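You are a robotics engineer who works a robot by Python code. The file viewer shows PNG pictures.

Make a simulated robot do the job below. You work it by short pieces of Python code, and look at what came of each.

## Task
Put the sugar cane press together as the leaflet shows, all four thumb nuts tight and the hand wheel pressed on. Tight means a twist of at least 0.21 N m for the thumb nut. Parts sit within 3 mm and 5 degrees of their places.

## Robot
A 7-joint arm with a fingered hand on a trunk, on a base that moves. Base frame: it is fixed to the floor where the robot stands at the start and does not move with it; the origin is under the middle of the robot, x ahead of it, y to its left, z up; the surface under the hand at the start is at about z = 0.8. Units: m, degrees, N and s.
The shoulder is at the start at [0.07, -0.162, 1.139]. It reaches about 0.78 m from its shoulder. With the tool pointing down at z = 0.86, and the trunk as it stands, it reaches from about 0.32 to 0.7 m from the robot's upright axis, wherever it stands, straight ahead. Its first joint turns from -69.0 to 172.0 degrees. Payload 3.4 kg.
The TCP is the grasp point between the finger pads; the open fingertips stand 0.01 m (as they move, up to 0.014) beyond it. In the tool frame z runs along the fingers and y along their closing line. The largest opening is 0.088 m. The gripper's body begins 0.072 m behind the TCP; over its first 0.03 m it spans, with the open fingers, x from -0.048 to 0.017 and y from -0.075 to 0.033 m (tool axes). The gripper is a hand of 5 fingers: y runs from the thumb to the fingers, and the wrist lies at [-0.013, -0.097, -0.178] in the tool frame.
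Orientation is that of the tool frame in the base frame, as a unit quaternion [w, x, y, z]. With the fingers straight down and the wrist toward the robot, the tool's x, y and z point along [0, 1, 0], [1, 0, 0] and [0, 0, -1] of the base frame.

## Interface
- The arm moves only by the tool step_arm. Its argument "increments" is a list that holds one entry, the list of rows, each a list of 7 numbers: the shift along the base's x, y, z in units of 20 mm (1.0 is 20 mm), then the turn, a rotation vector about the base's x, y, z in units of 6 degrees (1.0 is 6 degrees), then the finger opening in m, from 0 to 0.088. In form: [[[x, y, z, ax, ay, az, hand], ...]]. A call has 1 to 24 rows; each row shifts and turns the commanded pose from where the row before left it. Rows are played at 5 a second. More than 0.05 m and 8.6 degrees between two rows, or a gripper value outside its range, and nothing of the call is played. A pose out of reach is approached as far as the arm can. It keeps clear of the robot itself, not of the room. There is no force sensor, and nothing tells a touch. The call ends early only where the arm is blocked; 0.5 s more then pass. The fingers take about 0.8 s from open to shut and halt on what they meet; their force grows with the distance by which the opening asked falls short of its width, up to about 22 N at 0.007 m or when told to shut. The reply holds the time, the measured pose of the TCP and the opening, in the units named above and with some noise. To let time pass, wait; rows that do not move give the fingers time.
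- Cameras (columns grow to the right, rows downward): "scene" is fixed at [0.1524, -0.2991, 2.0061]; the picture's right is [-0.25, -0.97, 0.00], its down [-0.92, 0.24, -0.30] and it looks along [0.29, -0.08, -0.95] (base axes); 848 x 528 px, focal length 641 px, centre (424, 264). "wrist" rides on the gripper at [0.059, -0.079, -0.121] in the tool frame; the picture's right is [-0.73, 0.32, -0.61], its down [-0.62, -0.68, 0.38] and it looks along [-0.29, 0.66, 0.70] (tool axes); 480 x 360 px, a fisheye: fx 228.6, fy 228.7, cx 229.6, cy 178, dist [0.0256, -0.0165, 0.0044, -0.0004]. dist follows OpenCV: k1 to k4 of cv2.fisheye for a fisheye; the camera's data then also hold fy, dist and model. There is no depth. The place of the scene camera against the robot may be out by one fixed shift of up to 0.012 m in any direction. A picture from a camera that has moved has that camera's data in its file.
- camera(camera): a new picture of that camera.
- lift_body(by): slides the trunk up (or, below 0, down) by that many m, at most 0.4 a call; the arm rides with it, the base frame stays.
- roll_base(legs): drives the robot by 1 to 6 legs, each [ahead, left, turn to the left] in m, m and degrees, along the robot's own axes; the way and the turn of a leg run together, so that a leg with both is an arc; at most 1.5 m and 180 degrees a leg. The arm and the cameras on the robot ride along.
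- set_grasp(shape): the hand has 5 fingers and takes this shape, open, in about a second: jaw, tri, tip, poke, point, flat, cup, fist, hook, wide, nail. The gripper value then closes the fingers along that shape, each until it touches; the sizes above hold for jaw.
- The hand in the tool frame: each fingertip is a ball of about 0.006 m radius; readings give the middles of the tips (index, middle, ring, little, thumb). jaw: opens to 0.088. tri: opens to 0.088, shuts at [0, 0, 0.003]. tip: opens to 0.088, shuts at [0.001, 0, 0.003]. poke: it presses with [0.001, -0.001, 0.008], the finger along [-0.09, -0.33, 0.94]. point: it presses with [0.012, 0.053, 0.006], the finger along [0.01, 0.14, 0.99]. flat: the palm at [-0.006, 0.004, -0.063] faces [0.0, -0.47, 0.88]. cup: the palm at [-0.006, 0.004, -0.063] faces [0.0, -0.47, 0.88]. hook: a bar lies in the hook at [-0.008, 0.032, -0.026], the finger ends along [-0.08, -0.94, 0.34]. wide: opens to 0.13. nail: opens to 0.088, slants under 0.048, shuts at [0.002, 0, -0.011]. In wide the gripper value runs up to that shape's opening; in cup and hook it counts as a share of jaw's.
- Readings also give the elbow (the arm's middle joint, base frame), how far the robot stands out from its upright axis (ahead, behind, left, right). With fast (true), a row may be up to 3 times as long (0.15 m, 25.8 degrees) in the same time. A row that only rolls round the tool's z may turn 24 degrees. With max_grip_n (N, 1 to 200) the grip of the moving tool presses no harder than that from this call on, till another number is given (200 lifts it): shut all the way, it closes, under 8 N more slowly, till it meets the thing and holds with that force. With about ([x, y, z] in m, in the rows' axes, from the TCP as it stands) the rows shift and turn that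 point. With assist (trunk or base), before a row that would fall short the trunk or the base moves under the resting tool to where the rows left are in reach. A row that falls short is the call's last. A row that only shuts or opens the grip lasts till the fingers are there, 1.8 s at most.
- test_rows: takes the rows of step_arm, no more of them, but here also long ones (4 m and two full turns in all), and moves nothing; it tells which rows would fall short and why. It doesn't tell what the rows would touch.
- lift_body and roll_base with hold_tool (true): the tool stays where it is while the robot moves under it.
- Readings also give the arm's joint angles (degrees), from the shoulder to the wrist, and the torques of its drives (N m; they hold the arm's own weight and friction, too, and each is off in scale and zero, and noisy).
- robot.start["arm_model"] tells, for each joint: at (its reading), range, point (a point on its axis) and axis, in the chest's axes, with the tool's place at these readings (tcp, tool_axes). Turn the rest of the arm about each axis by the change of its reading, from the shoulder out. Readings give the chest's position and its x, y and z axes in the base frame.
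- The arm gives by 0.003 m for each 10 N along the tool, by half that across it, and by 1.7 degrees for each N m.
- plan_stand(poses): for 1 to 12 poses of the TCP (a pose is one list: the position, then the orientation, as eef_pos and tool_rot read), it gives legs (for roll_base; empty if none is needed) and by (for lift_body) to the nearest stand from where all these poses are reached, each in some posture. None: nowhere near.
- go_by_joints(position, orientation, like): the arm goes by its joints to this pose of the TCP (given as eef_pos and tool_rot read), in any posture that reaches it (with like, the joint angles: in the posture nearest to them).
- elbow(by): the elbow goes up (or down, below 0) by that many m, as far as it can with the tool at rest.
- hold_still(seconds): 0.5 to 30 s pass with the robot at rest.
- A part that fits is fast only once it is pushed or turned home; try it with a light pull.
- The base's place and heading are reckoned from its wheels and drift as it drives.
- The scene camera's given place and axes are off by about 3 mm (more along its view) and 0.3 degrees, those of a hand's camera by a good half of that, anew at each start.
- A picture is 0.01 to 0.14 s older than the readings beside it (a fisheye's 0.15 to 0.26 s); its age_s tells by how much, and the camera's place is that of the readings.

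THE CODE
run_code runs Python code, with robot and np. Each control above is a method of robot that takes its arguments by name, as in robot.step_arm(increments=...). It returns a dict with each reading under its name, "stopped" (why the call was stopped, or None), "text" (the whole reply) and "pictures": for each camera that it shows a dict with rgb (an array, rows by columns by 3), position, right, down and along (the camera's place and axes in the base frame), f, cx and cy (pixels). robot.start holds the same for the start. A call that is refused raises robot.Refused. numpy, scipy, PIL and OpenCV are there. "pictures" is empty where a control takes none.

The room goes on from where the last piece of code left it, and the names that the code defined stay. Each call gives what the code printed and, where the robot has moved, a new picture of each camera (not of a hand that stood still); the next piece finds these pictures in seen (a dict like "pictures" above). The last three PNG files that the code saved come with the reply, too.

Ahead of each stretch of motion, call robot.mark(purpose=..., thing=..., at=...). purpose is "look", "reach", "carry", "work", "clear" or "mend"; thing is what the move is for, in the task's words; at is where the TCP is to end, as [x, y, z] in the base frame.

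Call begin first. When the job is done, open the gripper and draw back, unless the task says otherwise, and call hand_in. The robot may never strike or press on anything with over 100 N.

Request:
begin()

```text
The code runs in /workdir/runs/start0.
time_s: 0.0
eef_pos: [0.507, -0.208, 1.1177]
tool_rot: [-0.001, 0.707, 0.707, 0.0]
gripper_width: 0.0876
shape: jaw
fingertips: [[0.0047, 0.0485, 0.0018], [-0.0094, 0.0498, 0.0026], [-0.0234, 0.0505, -0.0001], [-0.0365, 0.0482, -0.0162], [0.0002, -0.0505, 0.0008]]
joint angles: [117.8, 57.1, -93.8, 109.1, 81.4, -80.9, 52.8]
joint torques: [10.29, -2.64, 5.36, -1.59, -0.47, 0.29, 0.0]
elbow: [0.2386, -0.4069, 1.2285]
trunk travel left (down, up): [-0.625, 0.315]
robot x, y, heading: [-0.0031, 0.0007, 0.2]
stands out: [0.572, 0.261, 0.261, 0.473]
chest position: [0.0012, -0.0028, 1.138]
chest axes: [[1.0, 0.0, -0.0006], [0.0, 1.0, 0.0019], [0.0006, -0.0019, 1.0]]
at 0 s; pictures: scene, wrist
```

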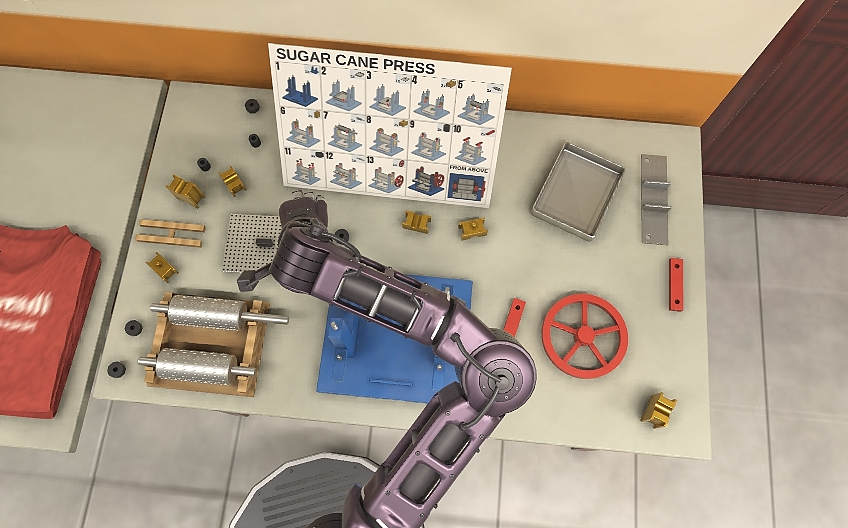

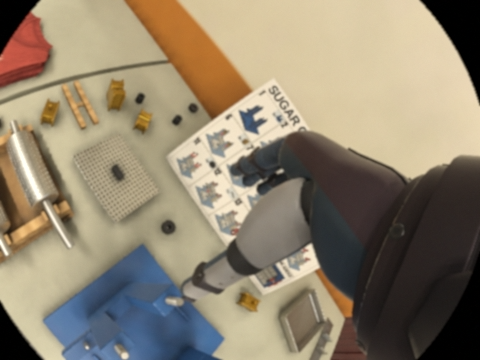

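```python
from PIL import Image
import cv2, os
print(robot.start.keys())
print(robot.start['arm_model'])
s=robot.start['pictures']['scene']
print({k:v for k,v in s.items() if k!='rgb'})
w=robot.start['pictures']['wrist']
print({k:v for k,v in w.items() if k!='rgb'})
def crop(img,x0,y0,x1,y1,sc,name):
    im=Image.fromarray(img[y0:y1,x0:x1]).resize((int((x1-x0)*sc),int((y1-y0)*sc)),Image.LANCZOS); im.save(name)
crop(s['rgb'],260,35,520,215,6,'leaf.png')
print(os.listdir('.'))
```

```text
dict_keys(['stopped', 'text', 'time_s', 'eef_pos', 'tool_rot', 'gripper_width', 'shape', 'fingertips', 'joint angles', 'joint torques', 'elbow', 'trunk travel left (down, up)', 'robot x, y, heading', 'stands out', 'chest position', 'chest axes', 'pictures', 'arm_model'])
{'at': [117.84, 57.08, -93.79, 109.08, 81.43, -80.86, 52.82], 'range': [[-66.0, 170.0], [-23.0, 147.0], [-147.0, 147.0], [2.0, 144.0], [-164.0, 164.0], [-81.0, 81.0], [-172.0, 172.0]], 'point': [[0.0693, -0.0929, 0.0002], [0.0693, -0.1595, 0.0004], [0.1138, -0.2372, 0.0241], [0.2397, -0.4031, 0.0888], [0.3076, -0.3549, 0.1181], [0.4091, -0.2151, 0.159], [0.4423, -0.2153, 0.1151]], 'axis': [[0.0, -1.0, 0.0019], [0.4676, -0.0017, -0.884], [0.4805, -0.8389, 0.2558], [-0.4175, 0.0377, 0.9079], [0.5719, 0.7874, 0.2303], [0.636, -0.6029, 0.4817], [0.6024, -0.0022, -0.7982]], 'slides': [False, False, False, False, False, False, False], 'tcp': [0.5061, -0.203, -0.0188], 'tool_axes': [[-0.0001, 1.0, -0.0028], [1.0, 0.0001, 0.0007], [0.0007, -0.0028, -1.0]]}
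{'position': array([ 0.1524, -0.2991,  2.0061]), 'right': array([-0.2534, -0.9674,  0.    ]), 'down': array([-0.9217,  0.2415, -0.3036]), 'along': array([ 0.2937, -0.0769, -0.9528]), 'f': 640.7, 'cx': 424.0, 'cy': 264.0, 'age_s': 0.113}
{'position': array([ 0.429 , -0.1486,  1.2398]), 'right': array([ 0.3232, -0.7267,  0.6062]), 'down': array([-0.6808, -0.6235, -0.3845]), 'along': array([ 0.6574, -0.2884, -0.6961]), 'f': 228.6, 'cx': 229.6, 'cy': 178.0, 'fy': 228.7, 'dist': array([ 0.0256, -0.0165,  0.0044, -0.0004]), 'model': 'fisheye', 'age_s': 0.199}
['now.json', '.link', 'leaf.png', '.new', '.mark', '.shown', 'printed.txt', 'pics']
at 0 s; pictures: leaf.png
```

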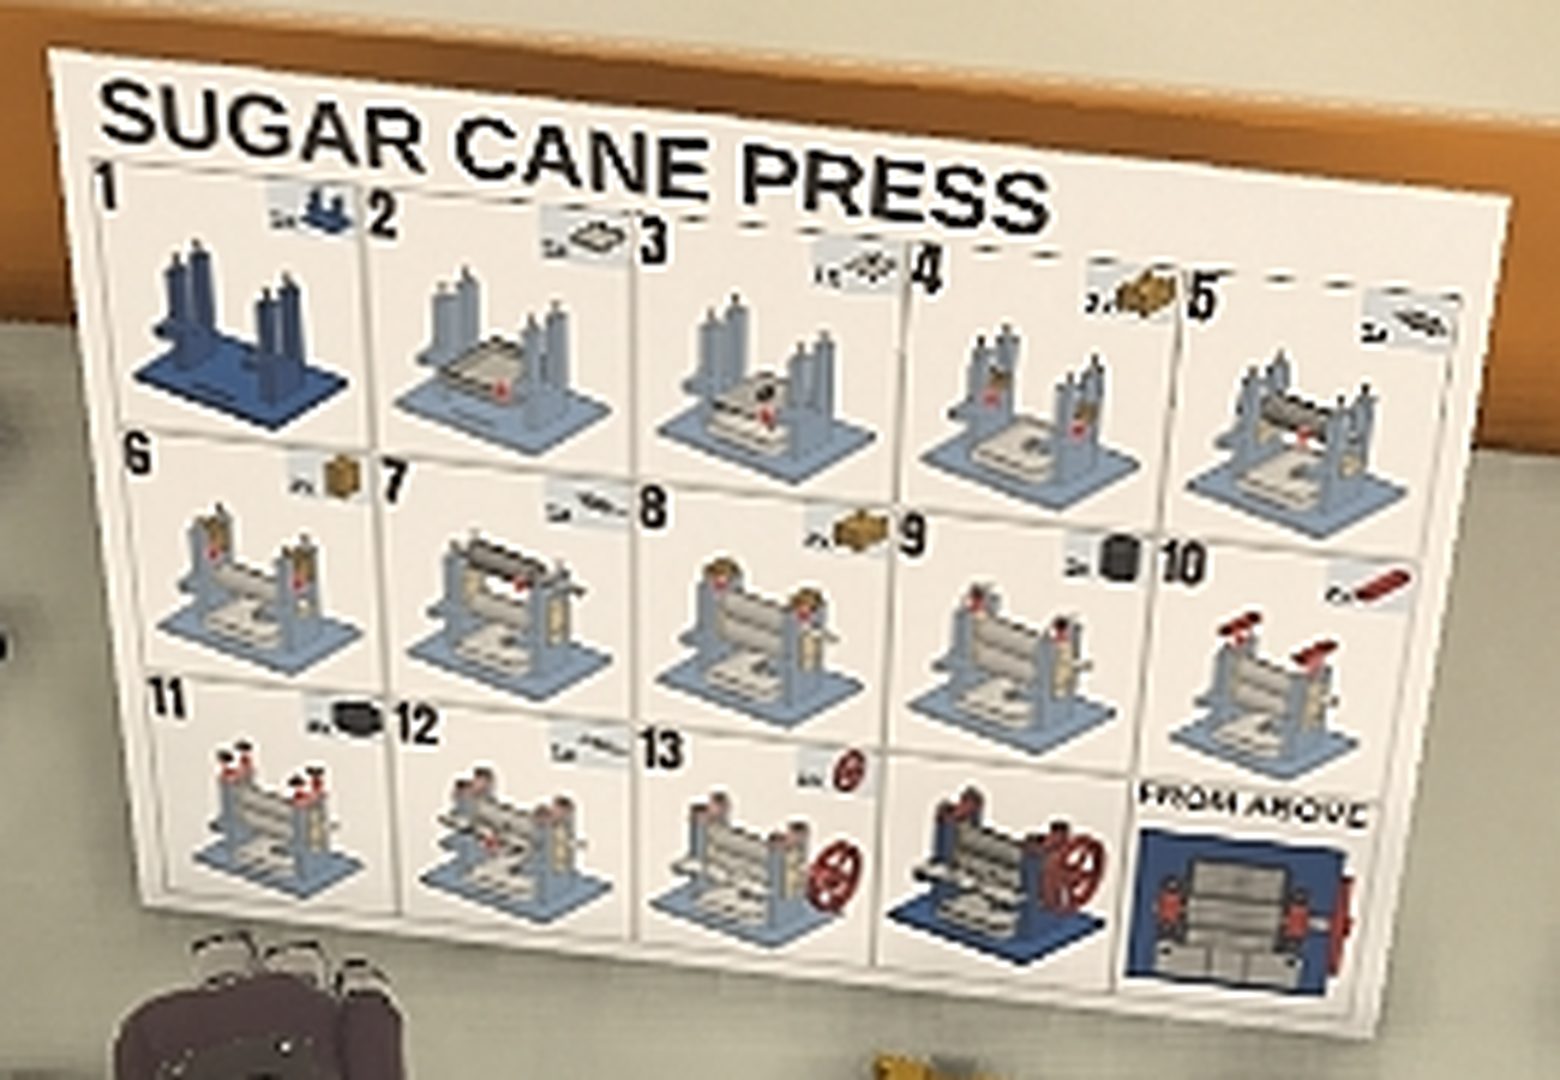

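```python
def avg(cam,n=8):
    L=[robot.camera(camera=cam)['pictures'][cam] for i in range(n)]
    p=dict(L[-1]); p['rgb']=np.clip(np.mean([l['rgb'].astype(float) for l in L],0),0,255).astype(np.uint8)
    return p,L
S0,L=avg('scene',8)
print([np.abs(l['rgb'].astype(float)-S0['rgb']).mean() for l in L])
crop(S0['rgb'],90,80,370,410,4.5,'a.png')
crop(S0['rgb'],490,120,720,440,4.5,'b.png')
crop(S0['rgb'],300,190,540,420,5,'c.png')
```

```text
[np.float64(0.6525916595197255), np.float64(0.6541781315513627), np.float64(0.6536882682961692), np.float64(0.6522492019249094), np.float64(0.6528611587573852), np.float64(0.6523787402325139), np.float64(0.6536681675242996), np.float64(0.6538349294835144)]
at 0 s; pictures: a.png, b.png, c.png
```

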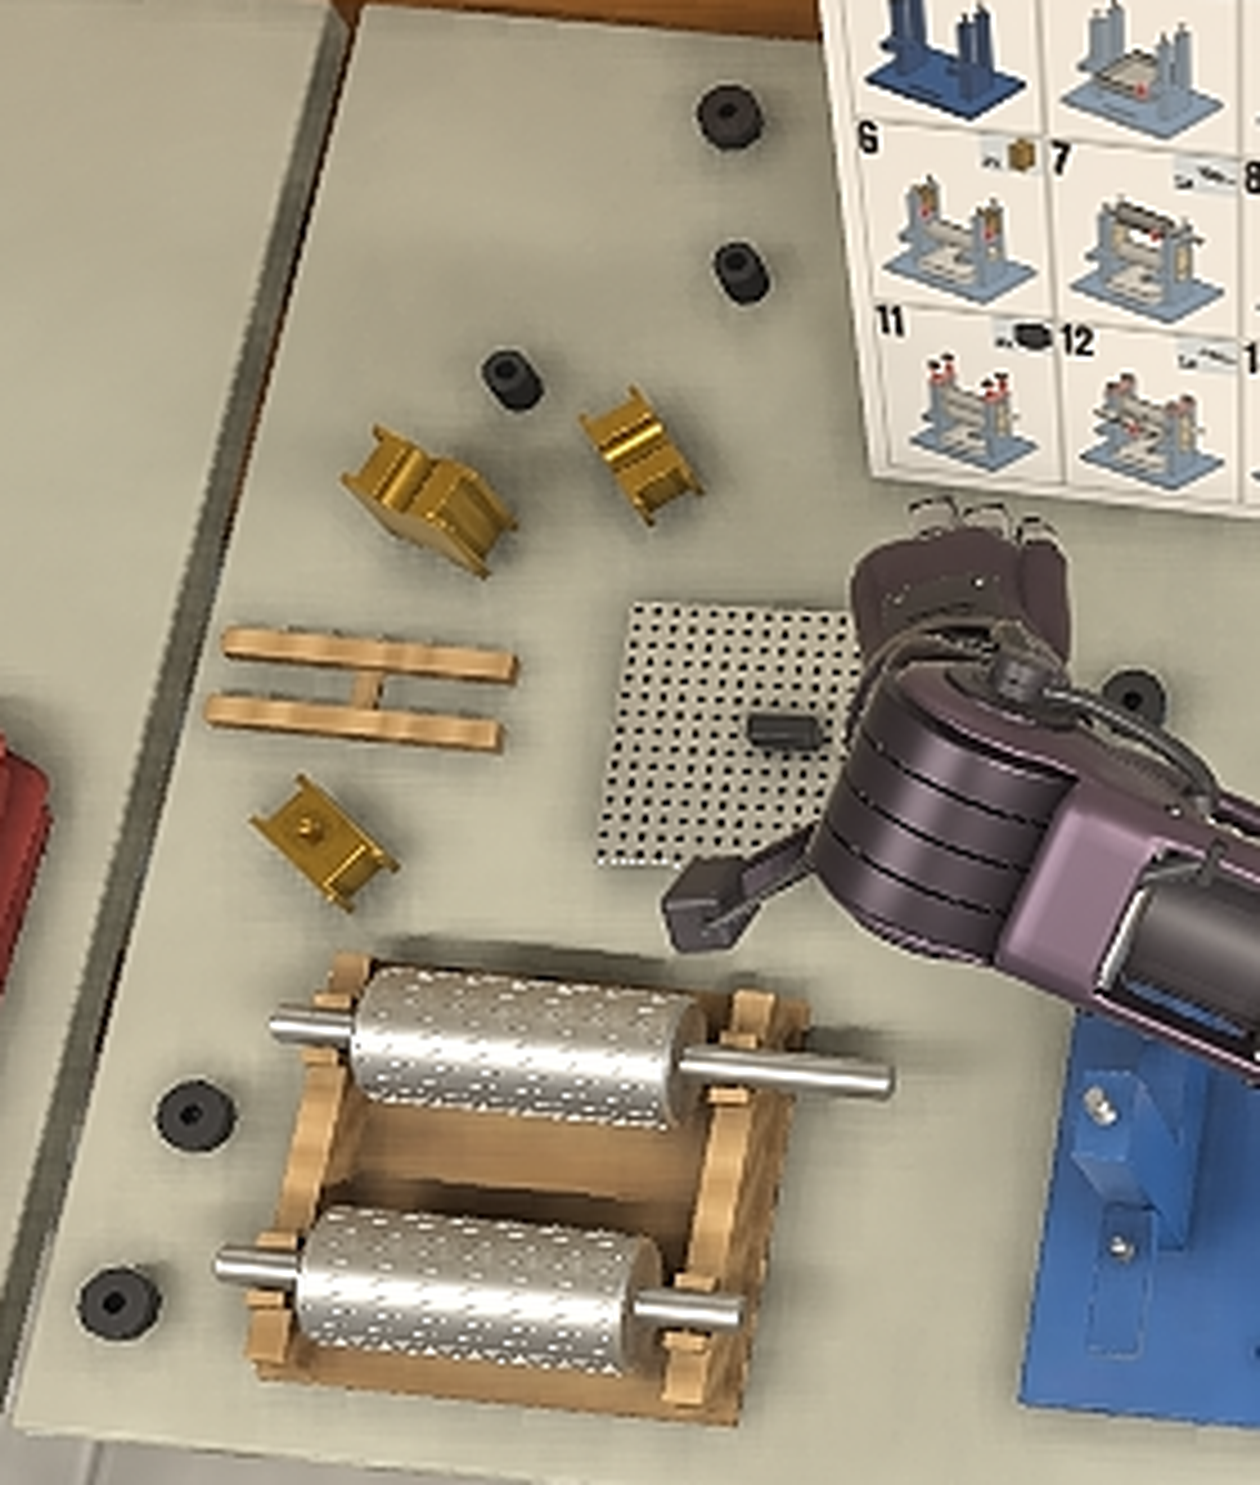

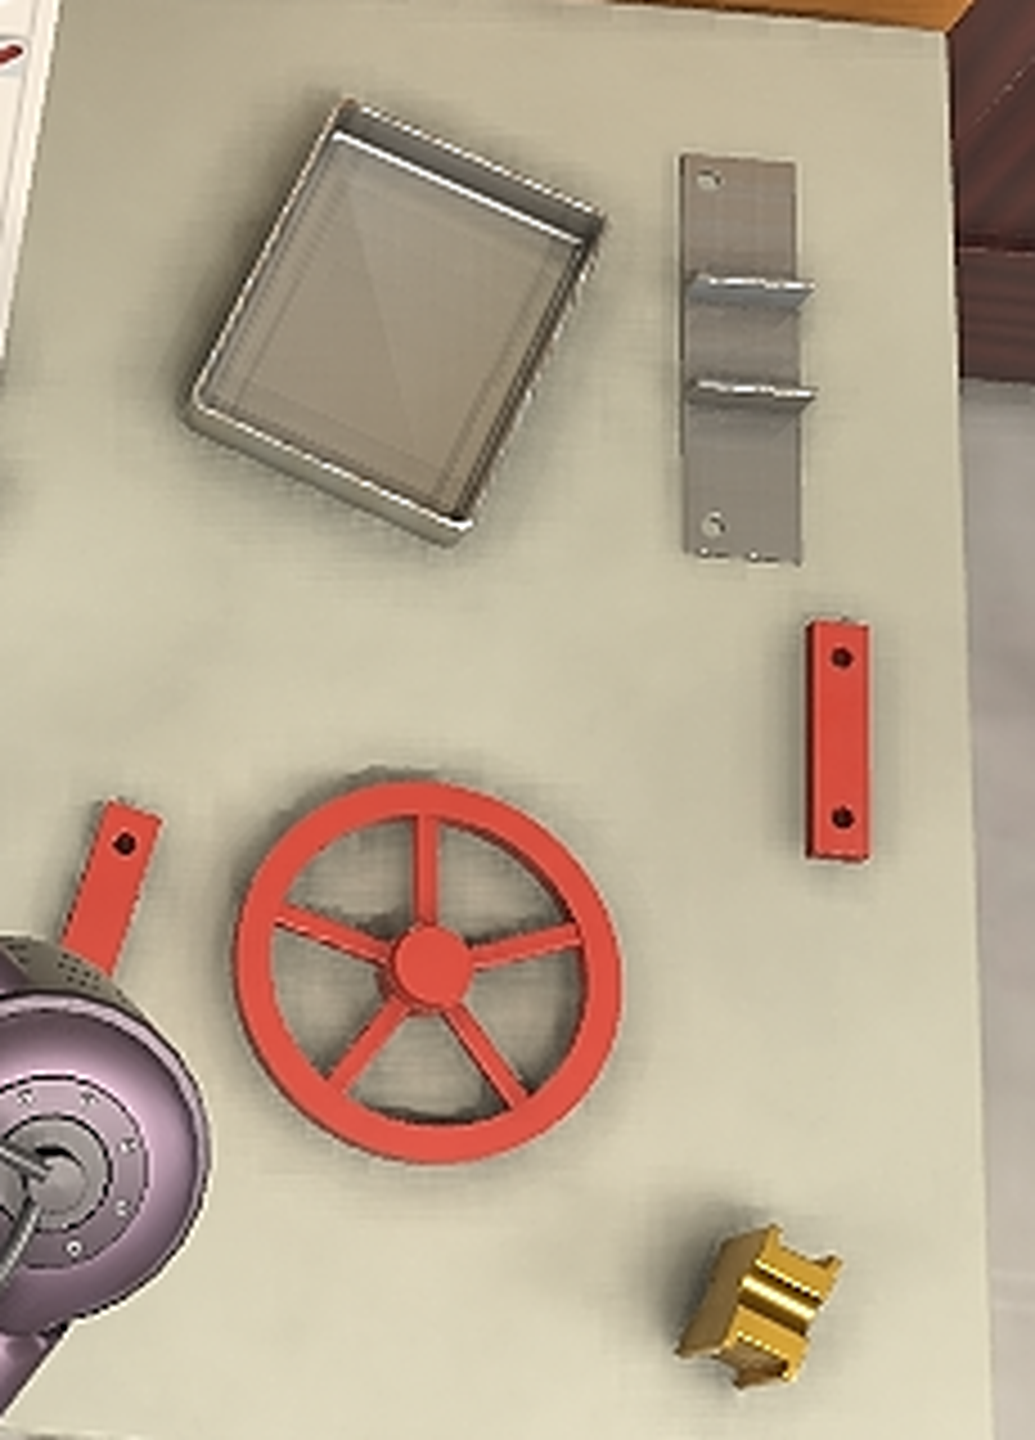

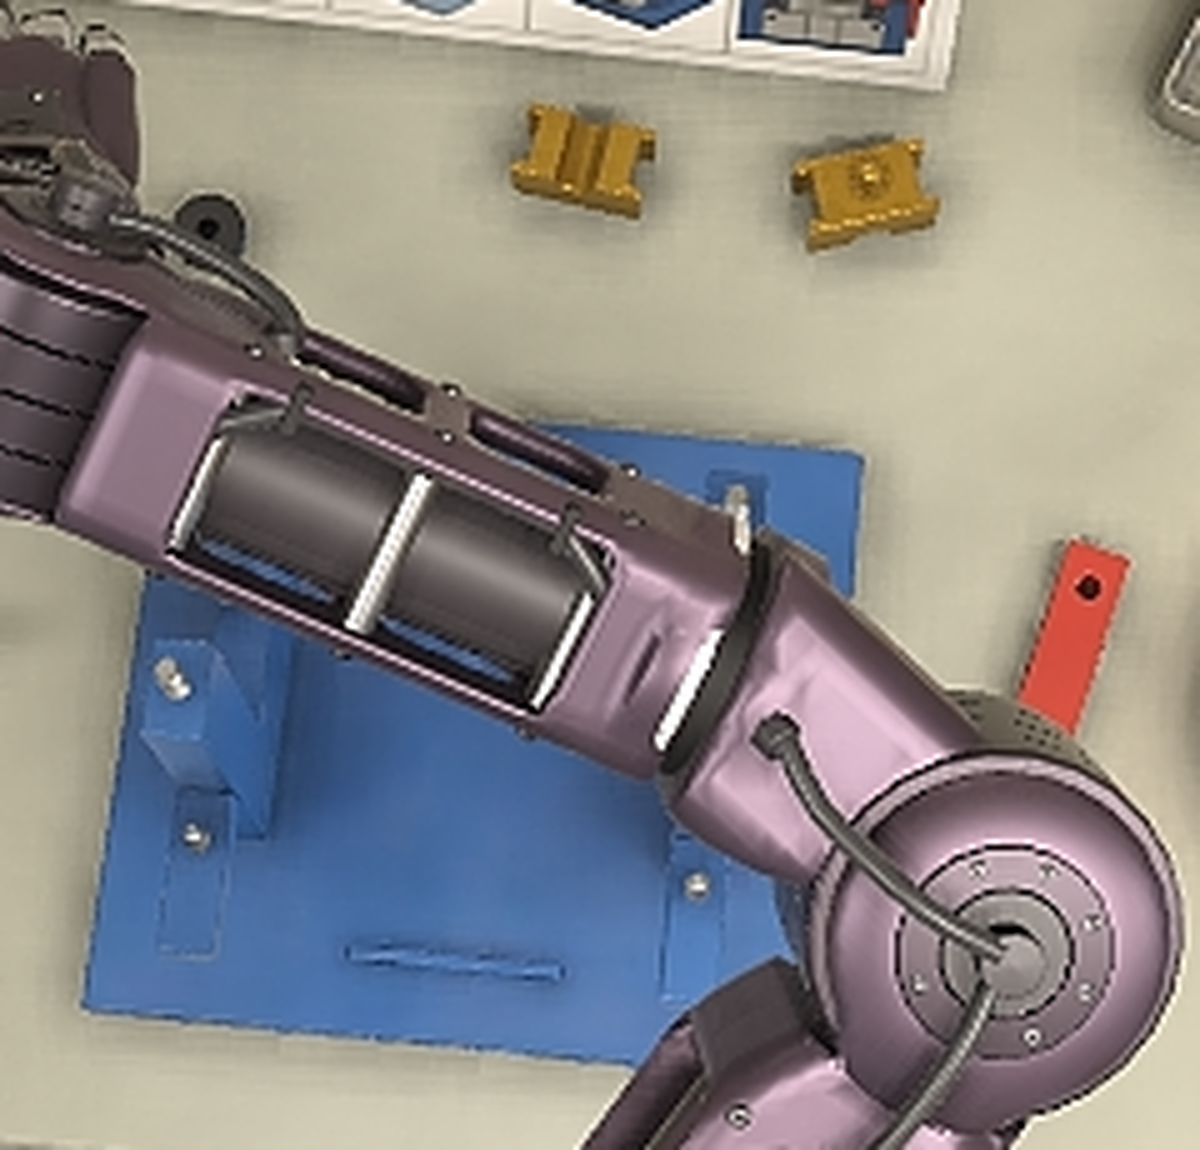

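```python
from scipy.spatial.transform import Rotation as Rot
import pickle
def ray(p,u,v):
    u=np.asarray(u,float); v=np.asarray(v,float)
    if p.get('model')=='fisheye':
        x=(u-p['cx'])/p['f']; y=(v-p['cy'])/p['fy']
        td=np.hypot(x,y); th=td.copy(); k=p['dist']
        for i in range(12):
            t2=th*th
            th=th-(th*(1+k[0]*t2+k[1]*t2**2+k[2]*t2**3+k[3]*t2**4)-td)/(1+3*k[0]*t2+5*k[1]*t2**2+7*k[2]*t2**3+9*k[3]*t2**4)
        s=np.sin(th)/np.maximum(td,1e-9)
        d=np.stack([x*s,y*s,np.cos(th)],-1)
    else:
        d=np.stack([(u-p['cx'])/p['f'],(v-p['cy'])/p['f'],np.ones_like(u)],-1)
        d=d/np.linalg.norm(d,axis=-1,keepdims=True)
    M=np.array([p['right'],p['down'],p['along']])
    return d@M
def proj(p,X):
    X=np.asarray(X,float)
    M=np.array([p['right'],p['down'],p['along']])
    c=(X-np.array(p['position']))@M.T
    if p.get('model')=='fisheye':
        r=np.hypot(c[...,0],c[...,1]); th=np.arctan2(r,c[...,2]); k=p['dist']; t2=th*th
        td=th*(1+k[0]*t2+k[1]*t2**2+k[2]*t2**3+k[3]*t2**4)
        s=td/np.maximum(r,1e-12)
        return np.stack([p['cx']+p['f']*s*c[...,0],p['cy']+p['fy']*s*c[...,1]],-1)
    return np.stack([p['cx']+p['f']*c[...,0]/c[...,2],p['cy']+p['f']*c[...,1]/c[...,2]],-1)
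def onz(p,u,v,z):
    d=ray(p,u,v); o=np.array(p['position']); t=(z-o[2])/d[...,2]
    return o+d*t[...,None] if np.ndim(t) else o+d*t
def topview(p,x0,x1,y0,y1,z,res,name=None,grid=0.05):
    # up = +x, left=+y
    xs=np.arange(x1,x0,-res); ys=np.arange(y1,y0,-res)
    X=np.stack(list(np.meshgrid(xs,ys,indexing='ij'))+[np.full((len(xs),len(ys)),z)],-1)
    uv=proj(p,X).astype(np.float32)
    im=cv2.remap(p['rgb'],uv[...,0],uv[...,1],cv2.INTER_CUBIC)
    if grid:
        ov=im.copy()
        for x in np.arange(np.ceil(x0/grid)*grid,x1,grid):
            r=int(round((x1-x)/res)); cv2.line(ov,(0,r),(im.shape[1],r),(0,255,255),1)
        for y in np.arange(np.ceil(y0/grid)*grid,y1,grid):
            c=int(round((y1-y)/res)); cv2.line(ov,(c,0),(c,im.shape[0]),(0,255,255),1)
        im=cv2.addWeighted(ov,0.35,im,0.65,0)
        for x in np.arange(np.ceil(x0/grid)*grid,x1,grid):
            r=int(round((x1-x)/res)); cv2.putText(im,'%.2f'%x,(2,r-2),0,0.45,(255,0,255),1)
        for y in np.arange(np.ceil(y0/grid)*grid,y1,grid):
            c=int(round((y1-y)/res)); cv2.putText(im,'%.2f'%y,(c+2,12),0,0.45,(255,0,255),1)
    if name: Image.fromarray(im).save(name)
    return im
topview(S0,0.0,1.0,-1.05,0.4,0.8,0.001,'a.png')
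W0,L=avg('wrist',8)
crop(W0['rgb'],0,0,480,360,3.2,'b.png')
crop(S0['rgb'],260,35,520,215,6,'c.png')
for uv in [(93,397),(710,458),(700,127),(170,81),(317,392),(472,280)]:
    print(uv,onz(S0,*uv,0.8))
```

```text
(93, 397) [0.42937716 0.26251392 0.8       ]
(710, 458) [ 0.03868601 -0.80199543  0.8       ]
(700, 127) [ 0.6708021  -1.03980262  0.8       ]
(170, 81) [1.06791482 0.03183355 0.8       ]
(317, 392) [ 0.33315122 -0.140928    0.8       ]
(472, 280) [ 0.4684967  -0.47912029  0.8       ]
at 0 s; pictures: a.png, b.png, c.png
```

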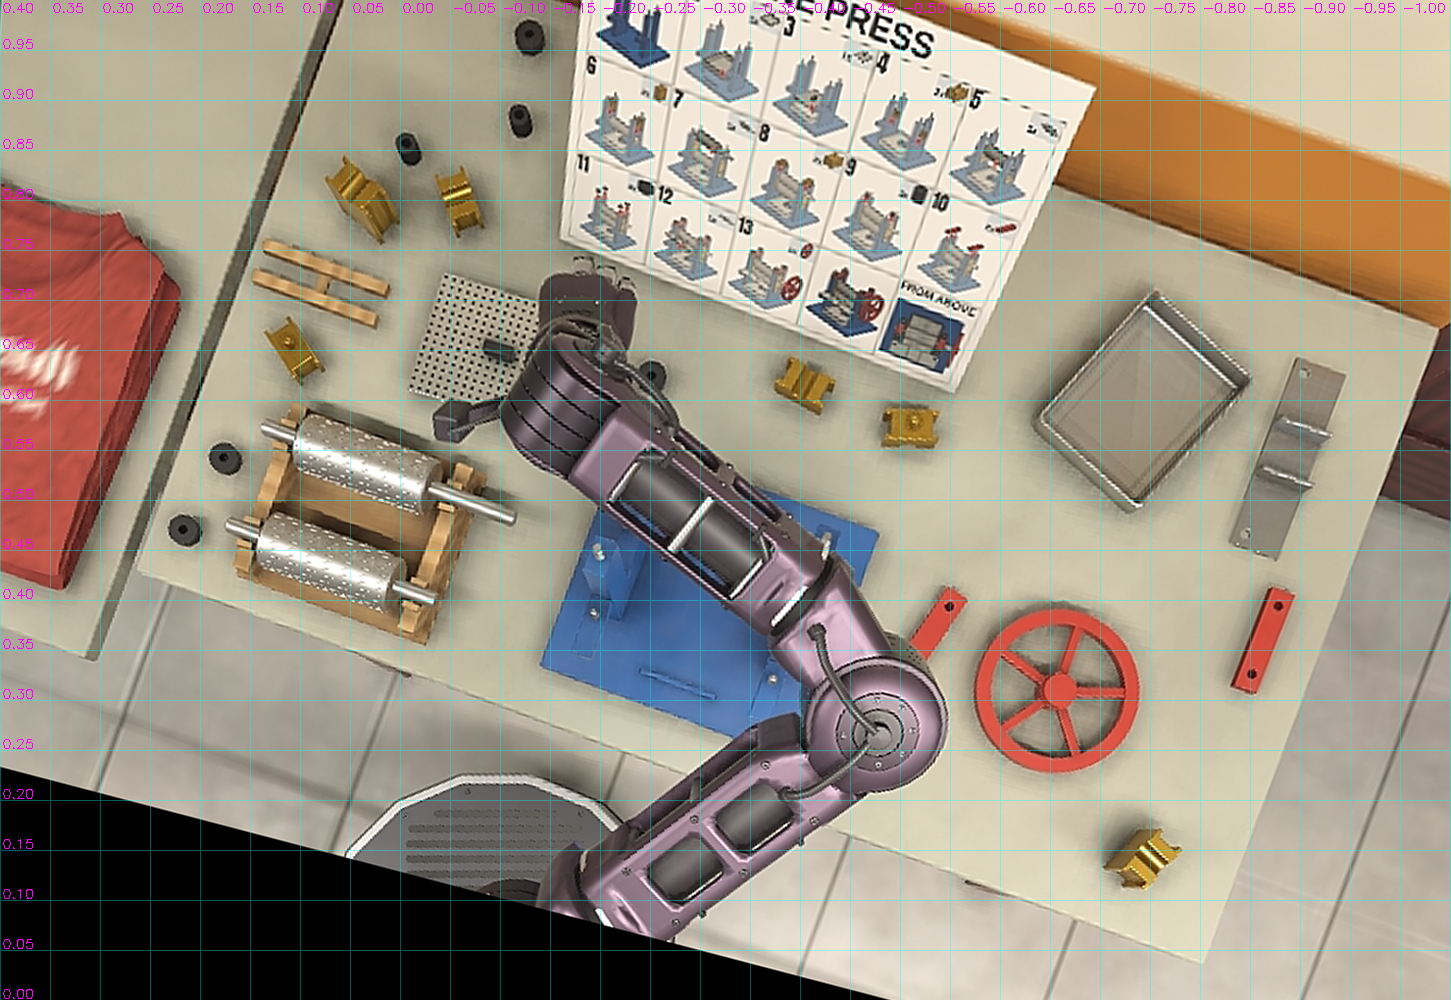

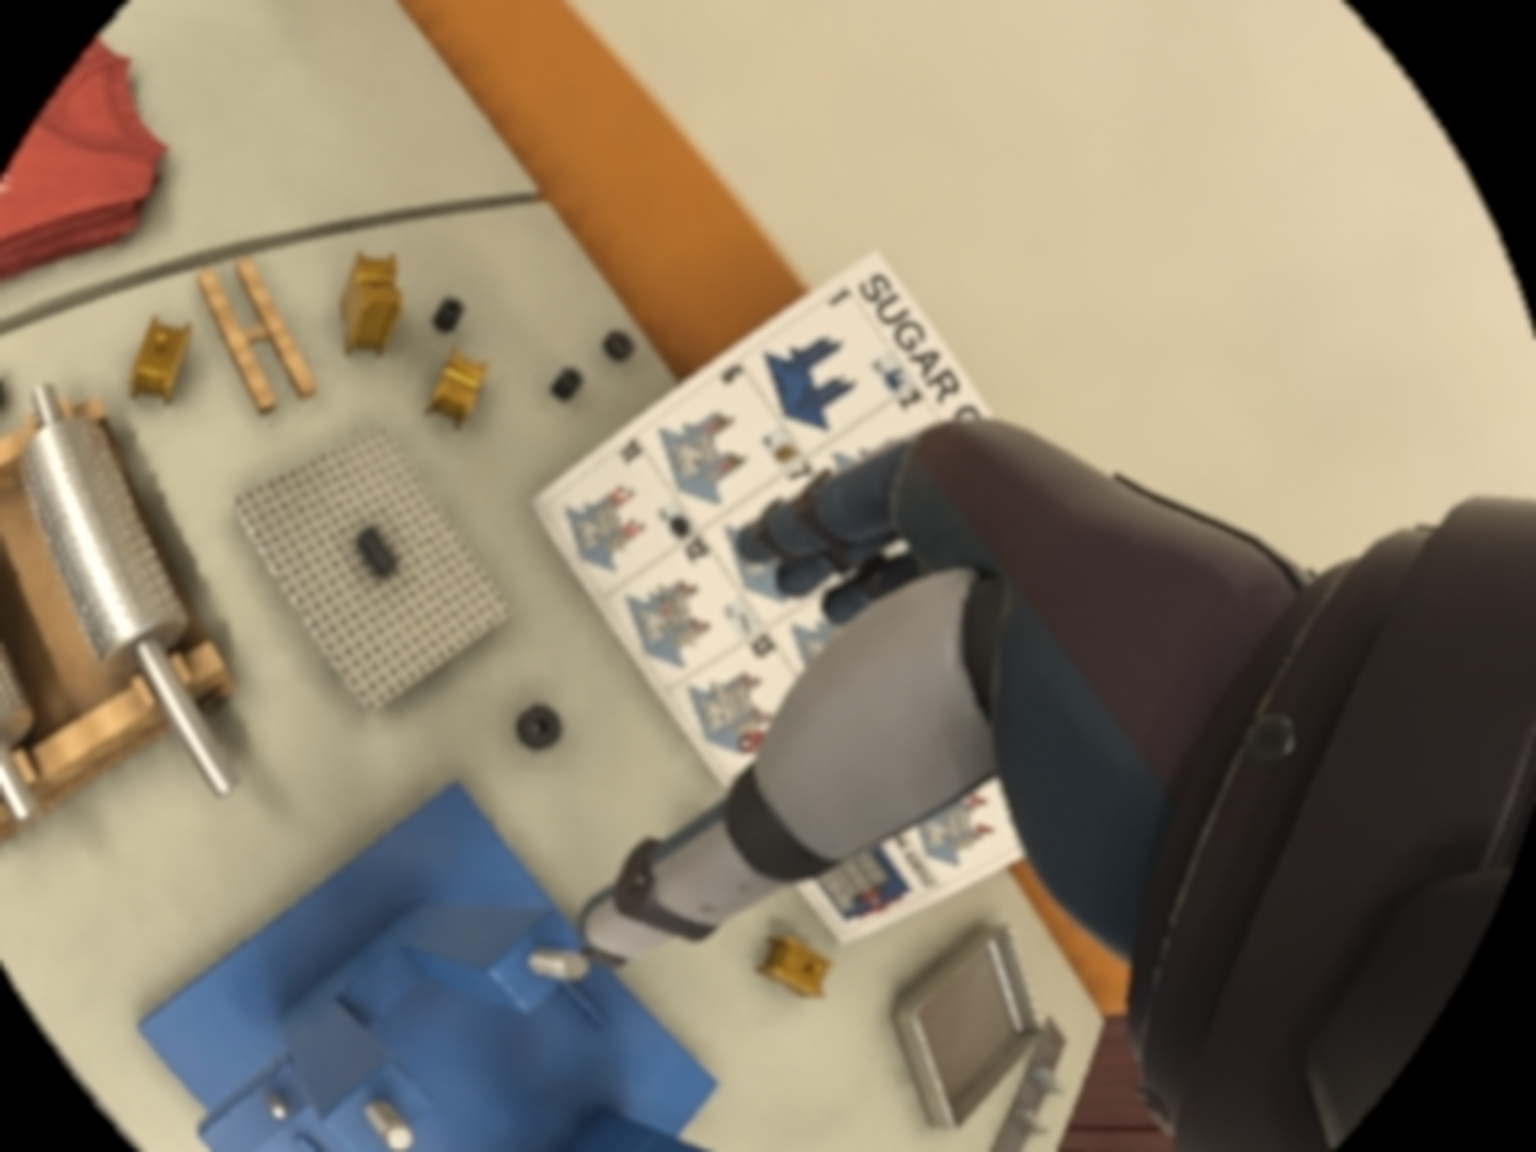

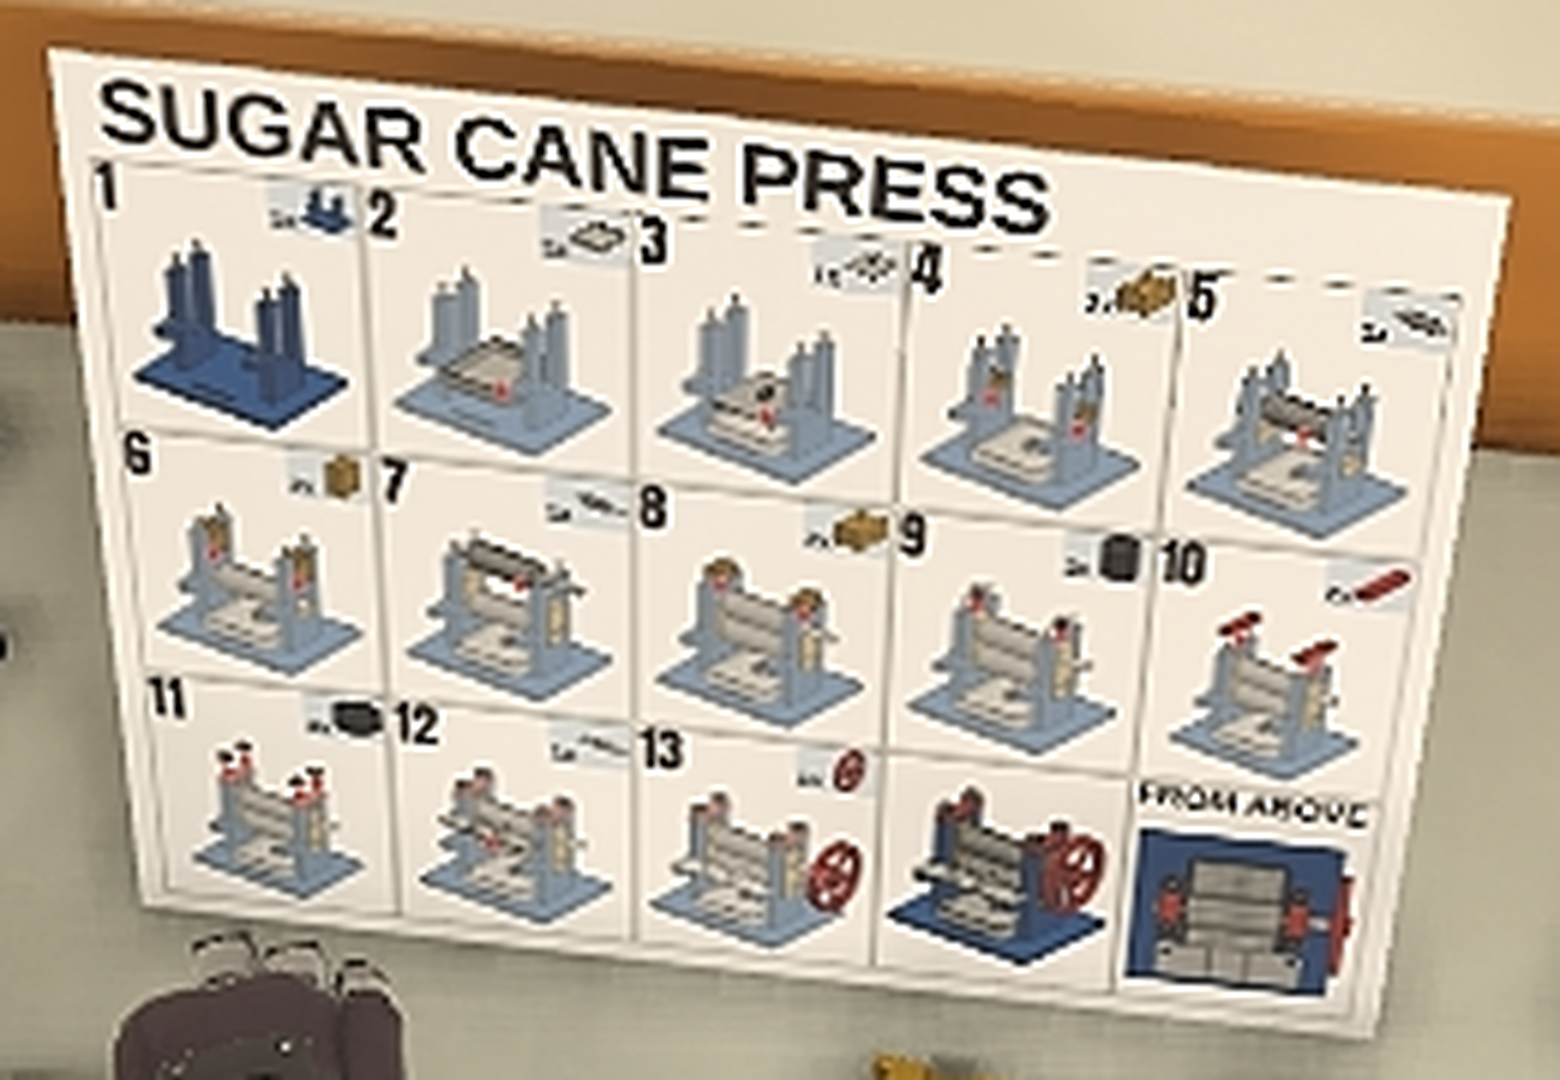

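```python
R_=[robot.camera(camera='wrist') for i in range(10)]
print(R_[0].keys()); print(R_[0]['text'])
np.set_printoptions(precision=4,suppress=True,linewidth=160)
for r in R_:
    p=r['pictures']['wrist']
    print(r.get('eef_pos'),r.get('tool_rot'),p['position'],p['along'],r.get('joint angles'))
print(os.listdir('pics')[:10]); print(open('now.json').read()[:600])
print([m for m in dir(robot) if not m.startswith('_')])
import scipy; print(scipy.__version__, cv2.__version__, os.cpu_count())
```

```text
dict_keys(['stopped', 'text', 'taken', 'pictures'])
taken
None None [ 0.429  -0.1486  1.2398] [ 0.6574 -0.2884 -0.6961] None
None None [ 0.429  -0.1486  1.2398] [ 0.6574 -0.2884 -0.6961] None
None None [ 0.429  -0.1486  1.2398] [ 0.6574 -0.2884 -0.6961] None
None None [ 0.429  -0.1486  1.2398] [ 0.6574 -0.2884 -0.6961] None
None None [ 0.429  -0.1486  1.2398] [ 0.6574 -0.2884 -0.6961] None
None None [ 0.429  -0.1486  1.2398] [ 0.6574 -0.2884 -0.6961] None
None None [ 0.429  -0.1486  1.2398] [ 0.6574 -0.2884 -0.6961] None
None None [ 0.429  -0.1486  1.2398] [ 0.6574 -0.2884 -0.6961] None
None None [ 0.429  -0.1486  1.2398] [ 0.6574 -0.2884 -0.6961] None
None None [ 0.429  -0.1486  1.2398] [ 0.6574 -0.2884 -0.6961] None
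['024_wrist.json', '001_scene.png', '016_wrist.json', '009_scene.png', '020_wrist.png', '000_scene.png', '006_scene.png', '009_scene.json', '002_scene.png', '007_scene.png']
{"scene": "pics/001_scene", "wrist": "pics/001_wrist"}
['Refused', 'start']
1.16.1 4.12.0 2
at 0 s; pictures: none, as the robot has not moved
```

```python
from scipy.optimize import least_squares
AM=robot.start['arm_model']
A_at=np.radians(AM['at']); A_pt=np.array(AM['point']); A_ax=np.array(AM['axis']); A_ax/=np.linalg.norm(A_ax,axis=1,keepdims=True)
A_rng=np.radians(AM['range']); A_tcp=np.array(AM['tcp']); A_R=np.array(AM['tool_axes']).T
def rv2R(a,t):
    K=np.array([[0,-a[2],a[1]],[a[2],0,-a[0]],[-a[1],a[0],0]])
    return np.eye(3)+np.sin(t)*K+(1-np.cos(t))*K@K
def fk(q,full=False):
    R=np.eye(3); t=np.zeros(3); pts=[]; axs=[]
    for i in range(7):
        pts.append(R@A_pt[i]+t); axs.append(R@A_ax[i])
        Ri=rv2R(A_ax[i],q[i]-A_at[i]); ti=A_pt[i]-Ri@A_pt[i]
        t=R@ti+t; R=R@Ri
    if full: return R@A_tcp+t,R@A_R,np.array(pts),np.array(axs)
    return R@A_tcp+t,R@A_R
p,R,pts,axs=fk(A_at,True)
print('last axis in tool',A_R.T@A_ax[6],'pts in tool',(A_pt[4:]-A_tcp)@A_R)
p,R,pts,axs=fk(np.zeros(7),True); print(p,R,pts,axs,sep='\n')
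def tri(obs):
    A=np.zeros((3,3)); b=np.zeros(3)
    for p,(u,v) in obs:
        d=ray(p,u,v); d/=np.linalg.norm(d); P=np.eye(3)-np.outer(d,d); A+=P; b+=P@np.array(p['position'])
    X=np.linalg.solve(A,b)
    return X,[np.round(proj(p,X)-np.array(uv),2) for p,uv in obs]
def cs(x,y,x0,y0,sc): return (x0+(x+0.5)/sc-0.5,y0+(y+0.5)/sc-0.5)
w=lambda x,y: cs(x,y,0,0,3.2)
a=lambda x,y: cs(x,y,90,80,4.5)
b=lambda x,y: cs(x,y,490,120,4.5)
c=lambda x,y: cs(x,y,300,190,5)
for n,o in dict(stud_FL=[(S0,a(1094,1097)),(W0,w(400,1138))],pinL=[(S0,a(1120,1246)),(W0,w(280,1108))],nut=[(S0,a(1132,697)),(W0,w(540,727))],
   leafBL=[(S0,a(872,476)),(W0,w(533,503))],leafBR=[(S0,c(945,90)),(W0,w(842,942))],shaftend=[(S0,a(888,1082)),(W0,w(226,790))],strainer=[(S0,a(633,602)),(W0,w(385,428))],baseBR=[(S0,c(864,453)),(W0,w(718,1085))],
   nutfar=[(S0,a(728,110)),(W0,w(618,344))],H=[(S0,a(500,735)),(W0,w(267,405))]).items():
    print(n,*tri(o))
```

```text
last axis in tool [-0.      0.6018  0.7986] pts in tool [[-0.1523 -0.1984 -0.1366]
 [-0.0126 -0.0969 -0.1778]
 [-0.0127 -0.0637 -0.1339]]
[ 0.0401 -0.1483 -0.77  ]
[[-0.0001  0.799  -0.6013]
 [ 1.     -0.001  -0.0015]
 [-0.0018 -0.6013 -0.799 ]]
[[ 0.0693 -0.0929  0.0002]
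 [ 0.0694 -0.1595  0.0003]
 [ 0.0694 -0.1597 -0.0923]
 [ 0.0981 -0.16   -0.3085]
 [ 0.0696 -0.1602 -0.3921]
 [ 0.0697 -0.1605 -0.5696]
 [ 0.0697 -0.1607 -0.6246]]
[[ 0.     -1.      0.0019]
 [-1.     -0.     -0.0006]
 [ 0.0007 -0.0018 -1.    ]
 [ 0.     -1.      0.0018]
 [ 0.0006 -0.0018 -1.    ]
 [ 0.0001 -1.      0.0018]
 [ 0.0007 -0.0018 -1.    ]]
stud_FL [ 0.393  -0.2163  1.038 ] [array([-0.33,  0.48]), array([ 0.94, -0.22])]
pinL [ 0.3617 -0.2045  0.9308] [array([-0.38,  0.37]), array([0.65, 0.02])]
nut [ 0.6232 -0.2519  0.8024] [array([0.39, 0.97]), array([ 0.44, -0.89])]
leafBL [ 0.7603 -0.1601  0.8024] [array([0.04, 0.03]), array([-0.01, -0.08])]
leafBR [ 0.607  -0.5538  0.8008] [array([-0.02, -0.03]), array([0.01, 0.02])]
shaftend [ 0.4662 -0.1201  0.8544] [array([-0.66,  0.45]), array([0.81, 0.23])]
strainer [ 0.7275 -0.0432  0.8005] [array([-0.41,  0.13]), array([0.27, 0.18])]
baseBR [ 0.4636 -0.4778  0.8091] [array([-0.05,  1.02]), array([ 0.63, -0.61])]
nutfar [ 0.9693 -0.1275  0.7967] [array([-0.67, -0.03]), array([0.25, 0.35])]
H [0.6701 0.0205 0.8177] [array([-0.69,  1.1 ]), array([ 1.13, -0.11])]
at 0 s; pictures: none, as the robot has not moved
```

```python
lib=r'''
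def Rz(d): return Rot.from_euler('z',d,degrees=True).as_matrix()
def Rx(d): return Rot.from_euler('x',d,degrees=True).as_matrix()
def Ry(d): return Rot.from_euler('y',d,degrees=True).as_matrix()
RD=np.array([[0,1,0],[1,0,0],[0,0,-1.]])
def q2R(q): return Rot.from_quat([q[1],q[2],q[3],q[0]]).as_matrix()
def R2q(R):
    q=Rot.from_matrix(R).as_quat(); return [float(q[3]),float(q[0]),float(q[1]),float(q[2])]
def Tool(yaw,out=0,roll=0):
    # yaw: heading of tool y; out: tool z leans toward tool y; roll: tool z leans toward tool x (left)
    return Rz(yaw)@Rx(roll)@Ry(-out)@RD
def rotv(R): return Rot.from_matrix(R).as_rotvec()
def ik(p,R,q0,it=60,wn=0.0):
    q=q0.copy()
    for i in range(it):
        pp,RR,pts,axs=fk(q,True)
        e=np.r_[p-pp,0.3*rotv(R@RR.T)]
        J=np.vstack([np.cross(axs,pp-pts).T,0.3*axs.T])
        dq=J.T@np.linalg.solve(J@J.T+1e-4*np.eye(6),e)
        if wn:
            mid=A_rng.mean(1); h=(A_rng[:,1]-A_rng[:,0])/2; g=-((q-mid)/h)**5*wn*(i<it-15)
            dq+=g-J.T@np.linalg.solve(J@J.T+1e-4*np.eye(6),J@g)
        dq*=min(1,0.3/max(1e-9,np.abs(dq).max()))
        q=np.clip(q+dq,A_rng[:,0],A_rng[:,1])
    pp,RR=fk(q)
    return q,np.linalg.norm(p-pp),np.degrees(np.linalg.norm(rotv(R@RR.T)))
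def reach(p,R,base,cz,q0=None,wn=0.3):
    Rb=Rz(base[2]); pc=Rb.T@(np.array(p)-np.array([base[0],base[1],cz])); Rc=Rb.T@R
    q,e,a=ik(pc,Rc,np.radians([40,40,-40,80,40,-30,20]) if q0 is None else q0,wn=wn)
    m=np.degrees(np.minimum(q-A_rng[:,0],A_rng[:,1]-q))
    pts=fk(q,True)[2]@Rb.T+np.array([base[0],base[1],cz])
    return dict(q=np.degrees(q).round(0),err=round(e*1000,1),ang=round(a,1),margin=round(m.min()),j=int(m.argmin())+1,elbow=pts[3].round(3))
'''
exec(lib); open('lib1.py','w').write(lib)
print(Tool(0,20,0), Tool(0,0,20))
for n,o in dict(c1=[(S0,b(346,101)),(W0,w(1000,928))],c2=[(S0,b(607,216)),(W0,w(1037,1035))],c3=[(S0,b(465,528)),(W0,w(945,1128))],c4=[(S0,b(187,402)),(W0,w(897,1003))]).items():
    print(n,*tri(o),onz(S0,*o[0][1],0.828))
for d in [0,0.1,0.15,0.2,0.25]:
  base=(-0.345*d,-0.9385*d,0)
  for cz in [1.14,1.25]:
    print(d,cz,'pick',reach([0.525,-0.675,0.815],Tool(-42,15),base,cz))
    print(d,cz,'over',reach([0.32,-0.28,1.07],Tool(-20,15),base,cz))
    print(d,cz,'place',reach([0.32,-0.28,0.825],Tool(-20,15),base,cz))
```

```text
[[ 0.      0.9397  0.342 ]
 [ 1.      0.      0.    ]
 [ 0.      0.342  -0.9397]] [[ 0.      1.      0.    ]
 [ 0.9397  0.      0.342 ]
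 [ 0.342   0.     -0.9397]]
c1 [ 0.6986 -0.7492  0.8143] [array([0.54, 1.42]), array([ 0.39, -0.91])] [ 0.6957 -0.744   0.828 ]
c2 [ 0.6085 -0.8409  0.8235] [array([0.47, 1.85]), array([ 0.55, -1.04])] [ 0.6109 -0.8393  0.828 ]
c3 [ 0.4877 -0.7328  0.8134] [array([0.09, 0.96]), array([ 0.4 , -0.53])] [ 0.4855 -0.728   0.828 ]
c4 [ 0.5813 -0.6362  0.8018] [array([0.06, 0.27]), array([ 0.12, -0.17])] [ 0.5726 -0.6289  0.828 ]
0 1.14 pick {'q': array([ 58.,  51., -46.,   8.,  80., -22., -13.]), 'err': np.float64(7.3), 'ang': np.float64(0.2), 'margin': 6, 'j': 4, 'elbow': array([ 0.26 , -0.385,  1.046])}
0 1.14 over {'q': array([-63.,  81.,  98., 144.,  68., -81.,  75.]), 'err': np.float64(84.1), 'ang': np.float64(16.9), 'margin': 0, 'j': 4, 'elbow': array([ 0.051, -0.469,  1.135])}
0 1.14 place {'q': array([-36.,  35.,   9., 144.,  -2., -69.,  47.]), 'err': np.float64(21.6), 'ang': np.float64(3.2), 'margin': 0, 'j': 4, 'elbow': array([-0.055, -0.341,  0.921])}
0 1.25 pick {'q': array([ 46.,  50., -73.,  16.,  97.,  -6.,   5.]), 'err': np.float64(48.6), 'ang': np.float64(1.4), 'margin': 14, 'j': 4, 'elbow': array([ 0.232, -0.38 ,  1.105])}
0 1.25 over {'q': array([-57.,  68.,  49., 144.,  26., -81.,  75.]), 'err': np.float64(124.2), 'ang': np.float64(17.9), 'margin': 0, 'j': 4, 'elbow': array([ 0.   , -0.455,  1.184])}
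0 1.25 place {'q': array([-36.,  34.,  -5., 126., -20., -50.,  62.]), 'err': np.float64(0.0), 'ang': np.float64(0.0), 'margin': 18, 'j': 4, 'elbow': array([-0.057, -0.333,  1.026])}
0.1 1.14 pick {'q': array([ 36.,  52., -23.,  52.,  25., -41.,  40.]), 'err': np.float64(0.0), 'ang': np.float64(0.0), 'margin': 40, 'j': 6, 'elbow': array([ 0.172, -0.491,  0.997])}
0.1 1.14 over {'q': array([ 162.,   52., -140.,  144.,   68.,  -81.,  119.]), 'err': np.float64(88.5), 'ang': np.float64(15.4), 'margin': 0, 'j': 4, 'elbow': array([ 0.118, -0.485,  1.329])}
0.1 1.14 place {'q': array([-20.,  -3.,  -1., 144., -18., -76.,  15.]), 'err': np.float64(13.3), 'ang': np.float64(2.1), 'margin': 0, 'j': 4, 'elbow': array([-0.043, -0.239,  0.84 ])}
0.1 1.25 pick {'q': array([ 49.,  40., -57.,  12.,  47., -11.,  37.]), 'err': np.float64(10.1), 'ang': np.float64(0.4), 'margin': 10, 'j': 4, 'elbow': array([ 0.236, -0.433,  1.096])}
0.1 1.25 over {'q': array([ 115.,   58., -131.,  144.,   31.,  -81.,  124.]), 'err': np.float64(86.3), 'ang': np.float64(10.7), 'margin': 0, 'j': 4, 'elbow': array([ 0.207, -0.504,  1.311])}
0.1 1.25 place {'q': array([-25.,  14., -12., 125., -28., -58.,  46.]), 'err': np.float64(0.0), 'ang': np.float64(0.0), 'margin': 19, 'j': 4, 'elbow': array([-0.066, -0.322,  0.965])}
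0.15 1.14 pick {'q': array([ 35.,  49., -23.,  60.,  17., -48.,  47.]), 'err': np.float64(0.0), 'ang': np.float64(0.0), 'margin': 33, 'j': 6, 'elbow': array([ 0.159, -0.528,  0.984])}
0.15 1.14 over {'q': array([ 152.,   37., -130.,  144.,   71.,  -81.,  130.]), 'err': np.float64(56.6), 'ang': np.float64(9.8), 'margin': 0, 'j': 4, 'elbow': array([ 0.156, -0.466,  1.363])}
0.15 1.14 place {'q': array([-17.,  -9., -10., 142., -30., -76.,  16.]), 'err': np.float64(0.0), 'ang': np.float64(0.0), 'margin': 2, 'j': 4, 'elbow': array([-0.043, -0.248,  0.841])}
0.15 1.25 pick {'q': array([ 41.,  35., -19.,  24.,   6., -22.,  43.]), 'err': np.float64(0.0), 'ang': np.float64(0.0), 'margin': 22, 'j': 4, 'elbow': array([ 0.209, -0.47 ,  1.075])}
0.15 1.25 over {'q': array([  9., -23.,  -4., 144., -44., -81., -25.]), 'err': np.float64(79.8), 'ang': np.float64(26.1), 'margin': 0, 'j': 2, 'elbow': array([ 0.091, -0.178,  0.975])}
0.15 1.25 place {'q': array([-20.,   6., -17., 122., -34., -60.,  44.]), 'err': np.float64(0.0), 'ang': np.float64(0.0), 'margin': 21, 'j': 6, 'elbow': array([-0.064, -0.325,  0.952])}
0.2 1.14 pick {'q': array([ 35.,  45., -23.,  65.,  11., -54.,  52.]), 'err': np.float64(0.0), 'ang': np.float64(0.0), 'margin': 27, 'j': 6, 'elbow': array([ 0.152, -0.558,  0.971])}
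0.2 1.14 over {'q': array([ 149.,   23., -127.,  144.,   75.,  -77.,  136.]), 'err': np.float64(13.9), 'ang': np.float64(2.3), 'margin': 0, 'j': 4, 'elbow': array([ 0.164, -0.445,  1.385])}
0.2 1.14 place {'q': array([-14., -13., -18., 136., -39., -76.,  20.]), 'err': np.float64(0.0), 'ang': np.float64(0.0), 'margin': 5, 'j': 6, 'elbow': array([-0.043, -0.268,  0.844])}
0.2 1.25 pick {'q': array([ 37.,  32., -16.,  36.,  -3., -31.,  51.]), 'err': np.float64(0.0), 'ang': np.float64(0.0), 'margin': 34, 'j': 4, 'elbow': array([ 0.183, -0.503,  1.054])}
0.2 1.25 over {'q': array([  5., -23., -19., 144., -53., -81., -14.]), 'err': np.float64(61.6), 'ang': np.float64(24.7), 'margin': 0, 'j': 2, 'elbow': array([ 0.054, -0.219,  0.973])}
0.2 1.25 place {'q': array([-16.,   0., -22., 117., -41., -63.,  46.]), 'err': np.float64(0.0), 'ang': np.float64(0.0), 'margin': 18, 'j': 6, 'elbow': array([-0.059, -0.339,  0.946])}
0.25 1.14 pick {'q': array([ 36.,  39., -22.,  68.,   5., -60.,  53.]), 'err': np.float64(0.0), 'ang': np.float64(0.0), 'margin': 21, 'j': 6, 'elbow': array([ 0.15 , -0.58 ,  0.957])}
0.25 1.14 over {'q': array([ 148.,   13., -125.,  138.,   79.,  -75.,  137.]), 'err': np.float64(0.0), 'ang': np.float64(0.0), 'margin': 6, 'j': 6, 'elbow': array([ 0.16 , -0.439,  1.391])}
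0.25 1.14 place {'q': array([-10., -17., -25., 128., -47., -77.,  25.]), 'err': np.float64(0.0), 'ang': np.float64(0.0), 'margin': 4, 'j': 6, 'elbow': array([-0.042, -0.293,  0.848])}
0.25 1.25 pick {'q': array([ 37.,  27., -15.,  41., -10., -37.,  56.]), 'err': np.float64(0.0), 'ang': np.float64(0.0), 'margin': 39, 'j': 4, 'elbow': array([ 0.171, -0.528,  1.043])}
0.25 1.25 over {'q': array([  5., -23., -27., 140., -60., -81.,  -4.]), 'err': np.float64(61.0), 'ang': np.float64(23.5), 'margin': 0, 'j': 2, 'elbow': array([ 0.032, -0.262,  0.974])}
0.25 1.25 place {'q': array([-11.,  -5., -27., 110., -47., -65.,  49.]), 'err': np.float64(0.0), 'ang': np.float64(0.0), 'margin': 16, 'j': 6, 'elbow': array([-0.051, -0.356,  0.944])}
at 0 s; pictures: none, as the robot has not moved
```

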